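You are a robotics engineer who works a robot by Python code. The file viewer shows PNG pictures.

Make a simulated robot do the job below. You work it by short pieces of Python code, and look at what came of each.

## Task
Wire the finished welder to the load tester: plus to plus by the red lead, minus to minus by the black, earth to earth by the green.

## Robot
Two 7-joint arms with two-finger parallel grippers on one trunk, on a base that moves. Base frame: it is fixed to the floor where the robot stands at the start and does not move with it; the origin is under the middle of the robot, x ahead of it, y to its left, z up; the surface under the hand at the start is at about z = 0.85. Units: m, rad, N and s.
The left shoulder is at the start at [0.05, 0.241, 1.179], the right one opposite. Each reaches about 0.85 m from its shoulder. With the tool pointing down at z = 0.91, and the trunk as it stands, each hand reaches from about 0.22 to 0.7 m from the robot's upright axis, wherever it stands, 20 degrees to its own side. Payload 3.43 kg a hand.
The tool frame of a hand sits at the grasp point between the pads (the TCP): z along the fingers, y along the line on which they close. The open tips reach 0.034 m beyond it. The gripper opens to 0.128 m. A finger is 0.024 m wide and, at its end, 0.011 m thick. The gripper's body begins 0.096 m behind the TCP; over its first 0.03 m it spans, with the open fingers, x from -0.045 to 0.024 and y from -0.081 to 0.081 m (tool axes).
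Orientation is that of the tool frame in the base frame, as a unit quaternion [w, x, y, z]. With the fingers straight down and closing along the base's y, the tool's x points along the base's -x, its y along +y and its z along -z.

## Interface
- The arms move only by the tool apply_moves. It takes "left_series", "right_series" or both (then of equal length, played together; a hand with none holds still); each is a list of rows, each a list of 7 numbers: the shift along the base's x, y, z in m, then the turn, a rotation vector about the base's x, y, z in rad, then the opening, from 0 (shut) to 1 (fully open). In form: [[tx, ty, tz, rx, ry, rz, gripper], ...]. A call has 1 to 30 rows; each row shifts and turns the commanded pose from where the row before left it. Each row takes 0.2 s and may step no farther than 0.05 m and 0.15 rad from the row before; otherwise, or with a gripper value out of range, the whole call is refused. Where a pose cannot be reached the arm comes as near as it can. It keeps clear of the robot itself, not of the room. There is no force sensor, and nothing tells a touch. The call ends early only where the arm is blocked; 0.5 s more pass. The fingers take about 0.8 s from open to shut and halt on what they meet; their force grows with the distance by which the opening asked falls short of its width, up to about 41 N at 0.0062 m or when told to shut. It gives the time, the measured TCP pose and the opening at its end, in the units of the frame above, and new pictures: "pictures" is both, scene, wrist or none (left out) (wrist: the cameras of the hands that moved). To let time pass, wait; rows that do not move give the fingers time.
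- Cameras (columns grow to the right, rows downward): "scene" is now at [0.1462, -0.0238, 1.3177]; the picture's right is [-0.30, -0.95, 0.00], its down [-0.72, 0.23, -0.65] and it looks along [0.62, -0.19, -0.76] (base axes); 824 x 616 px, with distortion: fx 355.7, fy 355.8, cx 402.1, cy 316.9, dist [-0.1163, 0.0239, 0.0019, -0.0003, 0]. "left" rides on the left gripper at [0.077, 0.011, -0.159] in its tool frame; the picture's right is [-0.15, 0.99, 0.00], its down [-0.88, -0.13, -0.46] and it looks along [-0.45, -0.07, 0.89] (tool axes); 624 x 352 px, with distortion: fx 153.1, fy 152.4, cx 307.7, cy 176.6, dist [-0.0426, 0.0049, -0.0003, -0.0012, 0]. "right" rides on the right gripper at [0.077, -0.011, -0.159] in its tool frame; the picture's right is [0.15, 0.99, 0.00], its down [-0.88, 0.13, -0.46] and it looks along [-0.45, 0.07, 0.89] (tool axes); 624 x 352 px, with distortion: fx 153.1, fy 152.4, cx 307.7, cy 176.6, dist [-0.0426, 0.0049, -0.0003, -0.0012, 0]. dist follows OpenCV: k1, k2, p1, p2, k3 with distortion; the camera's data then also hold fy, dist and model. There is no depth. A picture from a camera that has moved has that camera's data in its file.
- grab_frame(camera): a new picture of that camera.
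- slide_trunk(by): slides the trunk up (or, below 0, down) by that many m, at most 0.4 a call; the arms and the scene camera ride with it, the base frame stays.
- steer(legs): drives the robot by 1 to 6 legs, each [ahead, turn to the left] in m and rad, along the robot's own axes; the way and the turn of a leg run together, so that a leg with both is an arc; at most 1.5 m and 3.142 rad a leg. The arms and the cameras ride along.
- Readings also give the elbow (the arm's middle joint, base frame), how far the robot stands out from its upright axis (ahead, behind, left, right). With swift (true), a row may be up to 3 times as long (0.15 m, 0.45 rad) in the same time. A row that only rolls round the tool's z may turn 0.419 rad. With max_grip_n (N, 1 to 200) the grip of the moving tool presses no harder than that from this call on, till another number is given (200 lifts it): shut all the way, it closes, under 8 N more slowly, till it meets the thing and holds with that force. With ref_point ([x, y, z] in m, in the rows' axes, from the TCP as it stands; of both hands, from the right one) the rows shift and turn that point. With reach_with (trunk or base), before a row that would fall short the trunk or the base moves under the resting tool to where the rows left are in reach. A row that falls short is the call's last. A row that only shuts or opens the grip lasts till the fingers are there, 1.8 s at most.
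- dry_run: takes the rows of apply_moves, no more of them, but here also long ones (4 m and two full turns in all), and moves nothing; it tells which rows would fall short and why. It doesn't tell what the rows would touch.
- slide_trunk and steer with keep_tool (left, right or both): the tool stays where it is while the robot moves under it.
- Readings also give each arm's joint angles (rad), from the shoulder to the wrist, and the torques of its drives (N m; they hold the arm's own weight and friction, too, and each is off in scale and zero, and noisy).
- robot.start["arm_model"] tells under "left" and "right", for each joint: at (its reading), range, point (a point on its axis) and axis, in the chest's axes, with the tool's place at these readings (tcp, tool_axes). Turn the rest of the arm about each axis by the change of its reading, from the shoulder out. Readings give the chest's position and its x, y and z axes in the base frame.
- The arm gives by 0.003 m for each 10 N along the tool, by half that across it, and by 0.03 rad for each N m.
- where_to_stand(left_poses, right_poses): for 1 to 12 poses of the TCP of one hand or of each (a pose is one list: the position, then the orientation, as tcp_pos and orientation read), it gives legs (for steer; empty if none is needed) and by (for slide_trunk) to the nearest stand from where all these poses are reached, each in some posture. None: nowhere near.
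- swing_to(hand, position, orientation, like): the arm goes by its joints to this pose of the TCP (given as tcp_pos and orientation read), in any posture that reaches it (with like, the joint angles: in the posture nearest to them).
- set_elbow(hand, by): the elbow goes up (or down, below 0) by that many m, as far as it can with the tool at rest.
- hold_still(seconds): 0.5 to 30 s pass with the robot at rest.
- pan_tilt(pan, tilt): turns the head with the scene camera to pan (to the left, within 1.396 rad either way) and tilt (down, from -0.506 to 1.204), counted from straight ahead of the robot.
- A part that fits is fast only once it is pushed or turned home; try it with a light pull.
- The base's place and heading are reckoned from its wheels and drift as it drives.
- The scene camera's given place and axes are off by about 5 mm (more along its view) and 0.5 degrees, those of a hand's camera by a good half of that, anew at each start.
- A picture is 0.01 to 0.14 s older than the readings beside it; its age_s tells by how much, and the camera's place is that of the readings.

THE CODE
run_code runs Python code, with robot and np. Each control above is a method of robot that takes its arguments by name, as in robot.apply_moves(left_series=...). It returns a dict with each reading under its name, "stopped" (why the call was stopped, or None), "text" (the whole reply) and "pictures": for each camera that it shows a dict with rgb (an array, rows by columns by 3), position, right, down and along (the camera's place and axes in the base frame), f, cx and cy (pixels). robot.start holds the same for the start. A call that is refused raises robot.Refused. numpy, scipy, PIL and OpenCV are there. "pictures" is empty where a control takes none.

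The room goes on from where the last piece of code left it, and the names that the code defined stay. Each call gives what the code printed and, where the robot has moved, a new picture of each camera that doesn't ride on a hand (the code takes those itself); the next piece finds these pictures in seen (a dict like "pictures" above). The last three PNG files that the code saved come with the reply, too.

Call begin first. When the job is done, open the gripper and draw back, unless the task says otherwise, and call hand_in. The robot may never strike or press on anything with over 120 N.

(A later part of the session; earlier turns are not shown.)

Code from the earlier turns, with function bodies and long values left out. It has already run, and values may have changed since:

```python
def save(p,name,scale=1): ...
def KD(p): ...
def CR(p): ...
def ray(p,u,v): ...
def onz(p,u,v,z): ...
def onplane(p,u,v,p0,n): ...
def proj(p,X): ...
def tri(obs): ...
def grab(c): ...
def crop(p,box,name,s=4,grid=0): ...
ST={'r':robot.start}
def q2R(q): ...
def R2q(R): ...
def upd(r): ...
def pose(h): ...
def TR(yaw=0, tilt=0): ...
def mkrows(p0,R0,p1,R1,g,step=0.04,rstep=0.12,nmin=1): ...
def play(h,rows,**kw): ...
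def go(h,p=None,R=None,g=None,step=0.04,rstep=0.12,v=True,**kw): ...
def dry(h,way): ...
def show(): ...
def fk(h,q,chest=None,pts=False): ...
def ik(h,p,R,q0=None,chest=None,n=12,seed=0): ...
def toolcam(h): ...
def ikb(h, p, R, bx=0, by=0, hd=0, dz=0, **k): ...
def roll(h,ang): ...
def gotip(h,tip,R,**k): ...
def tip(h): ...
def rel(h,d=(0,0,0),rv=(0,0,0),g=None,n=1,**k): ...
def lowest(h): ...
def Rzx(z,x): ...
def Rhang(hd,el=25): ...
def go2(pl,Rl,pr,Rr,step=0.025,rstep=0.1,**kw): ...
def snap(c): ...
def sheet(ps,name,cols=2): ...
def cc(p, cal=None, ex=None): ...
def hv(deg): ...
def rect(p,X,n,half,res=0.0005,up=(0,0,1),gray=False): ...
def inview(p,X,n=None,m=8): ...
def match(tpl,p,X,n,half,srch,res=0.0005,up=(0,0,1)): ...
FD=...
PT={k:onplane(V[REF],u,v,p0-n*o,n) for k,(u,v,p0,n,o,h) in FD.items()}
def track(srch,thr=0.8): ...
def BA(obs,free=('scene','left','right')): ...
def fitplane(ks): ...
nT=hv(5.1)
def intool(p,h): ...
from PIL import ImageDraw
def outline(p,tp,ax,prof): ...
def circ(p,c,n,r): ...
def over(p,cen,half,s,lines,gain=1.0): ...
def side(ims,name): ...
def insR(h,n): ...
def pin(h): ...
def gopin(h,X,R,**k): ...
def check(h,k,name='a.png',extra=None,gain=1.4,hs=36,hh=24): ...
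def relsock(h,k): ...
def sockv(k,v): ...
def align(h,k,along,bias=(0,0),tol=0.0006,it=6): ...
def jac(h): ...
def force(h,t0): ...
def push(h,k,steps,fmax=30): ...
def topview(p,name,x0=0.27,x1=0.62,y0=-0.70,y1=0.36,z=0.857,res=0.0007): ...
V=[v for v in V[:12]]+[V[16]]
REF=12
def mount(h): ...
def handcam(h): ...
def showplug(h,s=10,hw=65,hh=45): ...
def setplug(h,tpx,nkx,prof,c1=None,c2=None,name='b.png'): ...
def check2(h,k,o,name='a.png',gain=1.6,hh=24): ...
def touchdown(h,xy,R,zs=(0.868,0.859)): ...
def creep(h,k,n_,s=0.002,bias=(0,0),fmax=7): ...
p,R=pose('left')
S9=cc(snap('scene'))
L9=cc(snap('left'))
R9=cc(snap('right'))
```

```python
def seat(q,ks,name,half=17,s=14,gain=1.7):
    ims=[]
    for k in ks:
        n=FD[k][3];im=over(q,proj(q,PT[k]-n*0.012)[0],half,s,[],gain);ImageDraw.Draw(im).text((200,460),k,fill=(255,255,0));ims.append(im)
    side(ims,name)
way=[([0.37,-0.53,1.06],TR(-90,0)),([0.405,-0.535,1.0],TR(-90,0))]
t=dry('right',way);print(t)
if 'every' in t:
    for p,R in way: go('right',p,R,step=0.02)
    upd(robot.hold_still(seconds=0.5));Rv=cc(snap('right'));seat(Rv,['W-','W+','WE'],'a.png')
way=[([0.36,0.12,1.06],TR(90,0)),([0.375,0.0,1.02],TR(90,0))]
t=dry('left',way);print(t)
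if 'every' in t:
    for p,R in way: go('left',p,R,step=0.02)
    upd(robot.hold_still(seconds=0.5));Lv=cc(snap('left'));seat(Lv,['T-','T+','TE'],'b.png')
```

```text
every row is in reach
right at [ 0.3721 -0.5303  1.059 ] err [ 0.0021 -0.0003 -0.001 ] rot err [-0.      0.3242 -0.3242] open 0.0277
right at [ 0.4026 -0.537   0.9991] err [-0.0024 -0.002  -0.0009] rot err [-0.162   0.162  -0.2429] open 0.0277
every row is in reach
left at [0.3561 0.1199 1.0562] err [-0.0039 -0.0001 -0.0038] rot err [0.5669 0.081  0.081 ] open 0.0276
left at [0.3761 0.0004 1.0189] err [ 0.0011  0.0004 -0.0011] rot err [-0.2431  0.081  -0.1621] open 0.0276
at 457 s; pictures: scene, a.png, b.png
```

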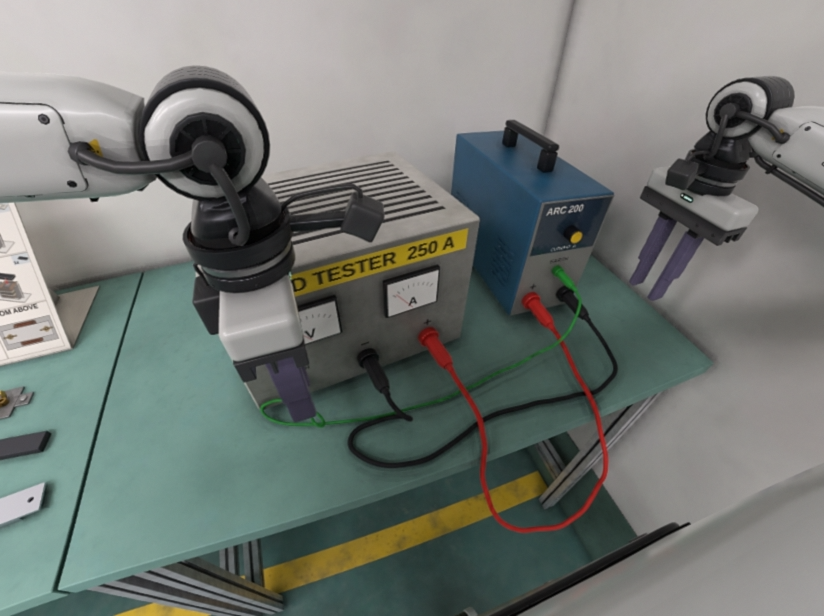

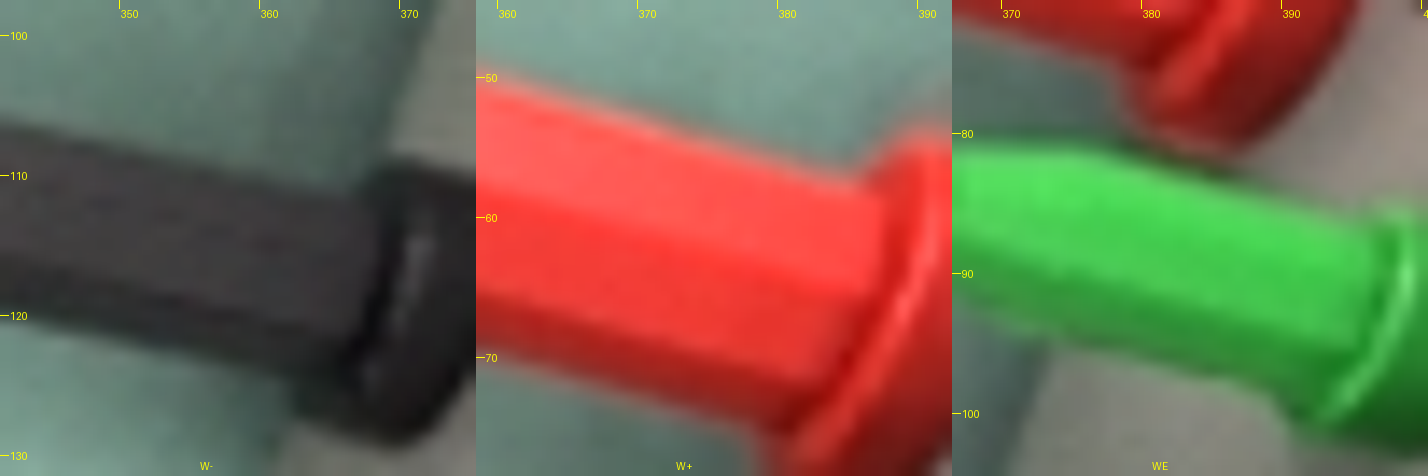

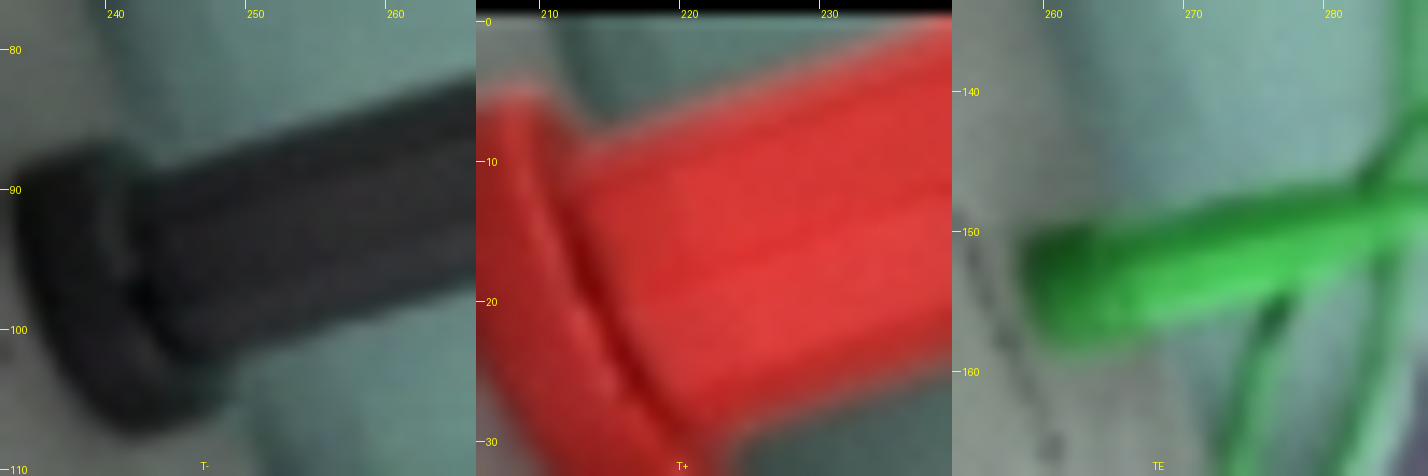

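```python
go('left',[0.35,0.10,1.12],TR(70,5),step=0.025)
go('left',[0.34,0.33,1.18],TR(10,10),step=0.025,g=1.0)
go('right',[0.36,-0.50,1.10],TR(-80,5),step=0.025)
t=dry('right',[([0.35,-0.47,1.17],TR(-20,15))]);print(t)
if 'every' in t: go('right',[0.35,-0.47,1.17],TR(-20,15),step=0.025)
rel('right',g=1.0)
upd(robot.hold_still(seconds=5))
F=cc(snap('scene'))
for k in ['O','R','5','V','A','Tp','ARC','Wp','knob']:
    u,v,p0,n,o,h=FD[k];rp=cc(V[REF]);tpl=rect(rp,onplane(rp,u,v,PT[k],n),n,h)[0]
    uv,s=match(tpl,F,PT[k],n,h,0.008)
    print(k,None if uv is None else np.round((onplane(F,*uv,PT[k],n)-PT[k])*1000,1),round(s,2))
print(ST['r']['left_opening'],ST['r']['right_opening'],ST['r']['stands out'])
crop(F,(230,200,680,560),'a.png',3)
```

```text
left at [0.3504 0.0983 1.1222] err [ 0.0004 -0.0017  0.0022] rot err [-0.1036 -0.2461 -0.1498] open 0.0276
left at [0.3395 0.3334 1.1772] err [-0.0005  0.0034 -0.0028] rot err [ 0.0563 -0.0193 -0.0859] open 0.1274
right at [ 0.3626 -0.5019  1.1012] err [ 0.0026 -0.0019  0.0012] rot err [ 0.369  -0.1002 -0.0007] open 0.0277
every row is in reach
right at [ 0.3506 -0.4682  1.1682] err [ 0.0006  0.0018 -0.0018] rot err [-0.1273  0.0793 -0.1223] open 0.0277
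O [-0.   0.   0.1] 1.0
R [-0.   0.   0.1] 0.99
5 [-0.   0.1  0.1] 0.99
V [ 0. -0. -0.] 0.99
A [ 0.  -0.   0.1] 0.99
Tp [-0.   0.1  0.2] 0.99
ARC [0.  0.  0.1] 0.98
Wp [-0.  -0.1  0.2] 0.99
knob [-0.  -0.   0.1] 0.99
0.1274 0.1275 [0.398, 0.28, 0.595, 0.608]
at 471 s; pictures: scene, a.png
```

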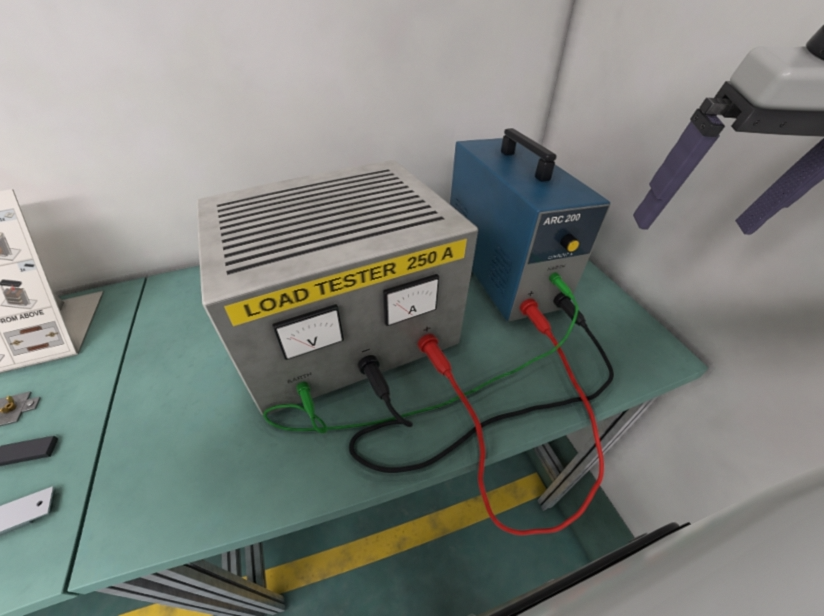

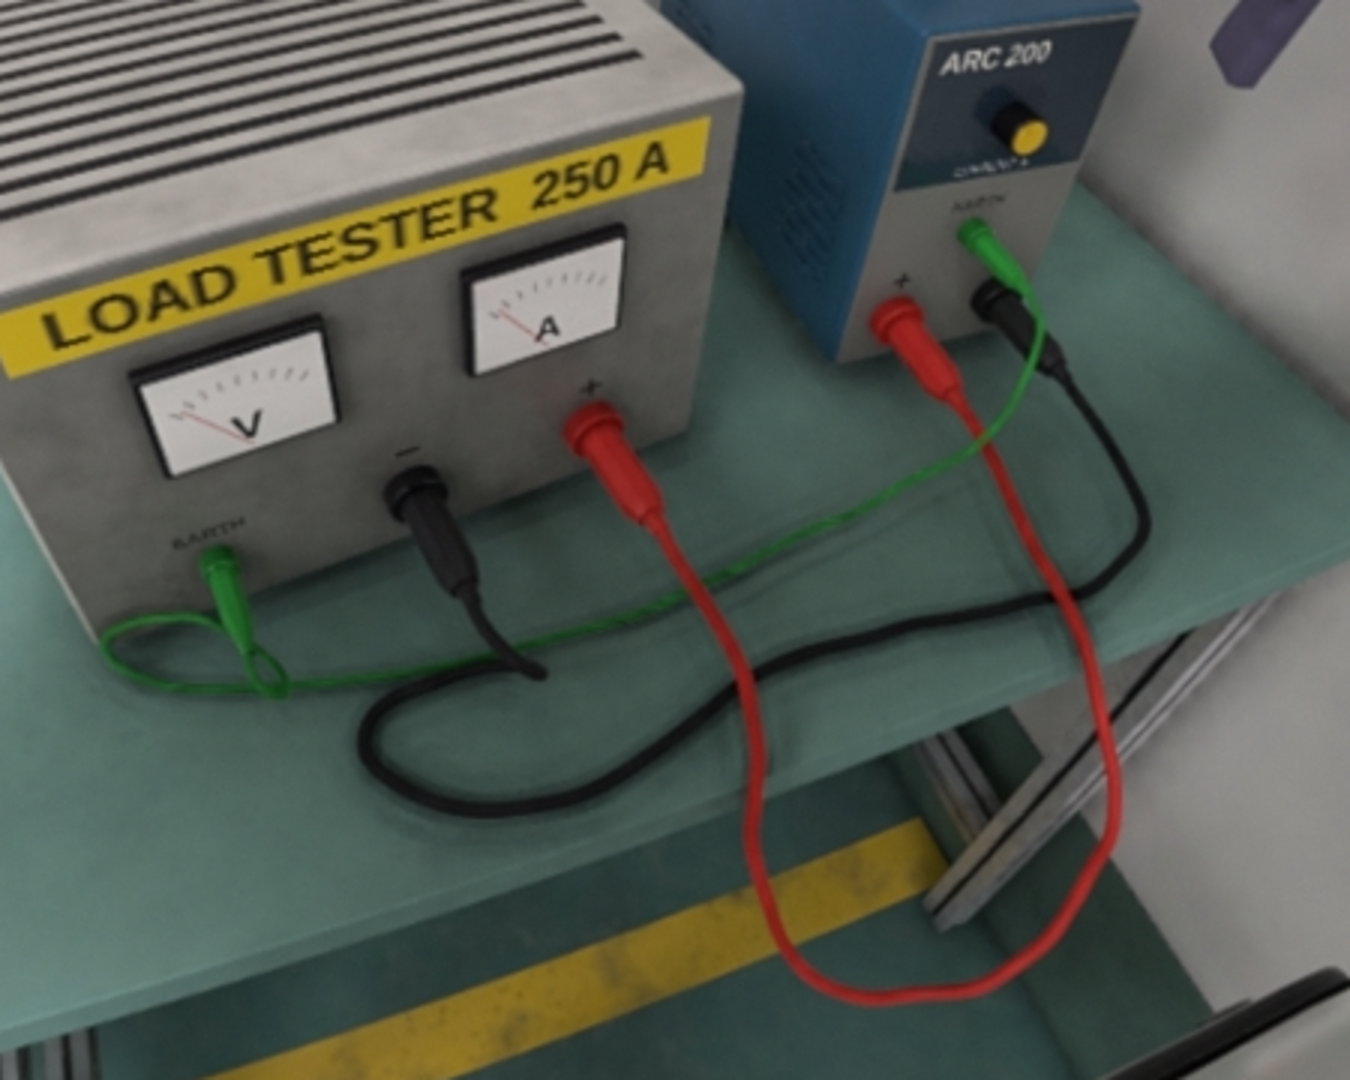

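Request:
hand_in()

```text
Handed in.
```

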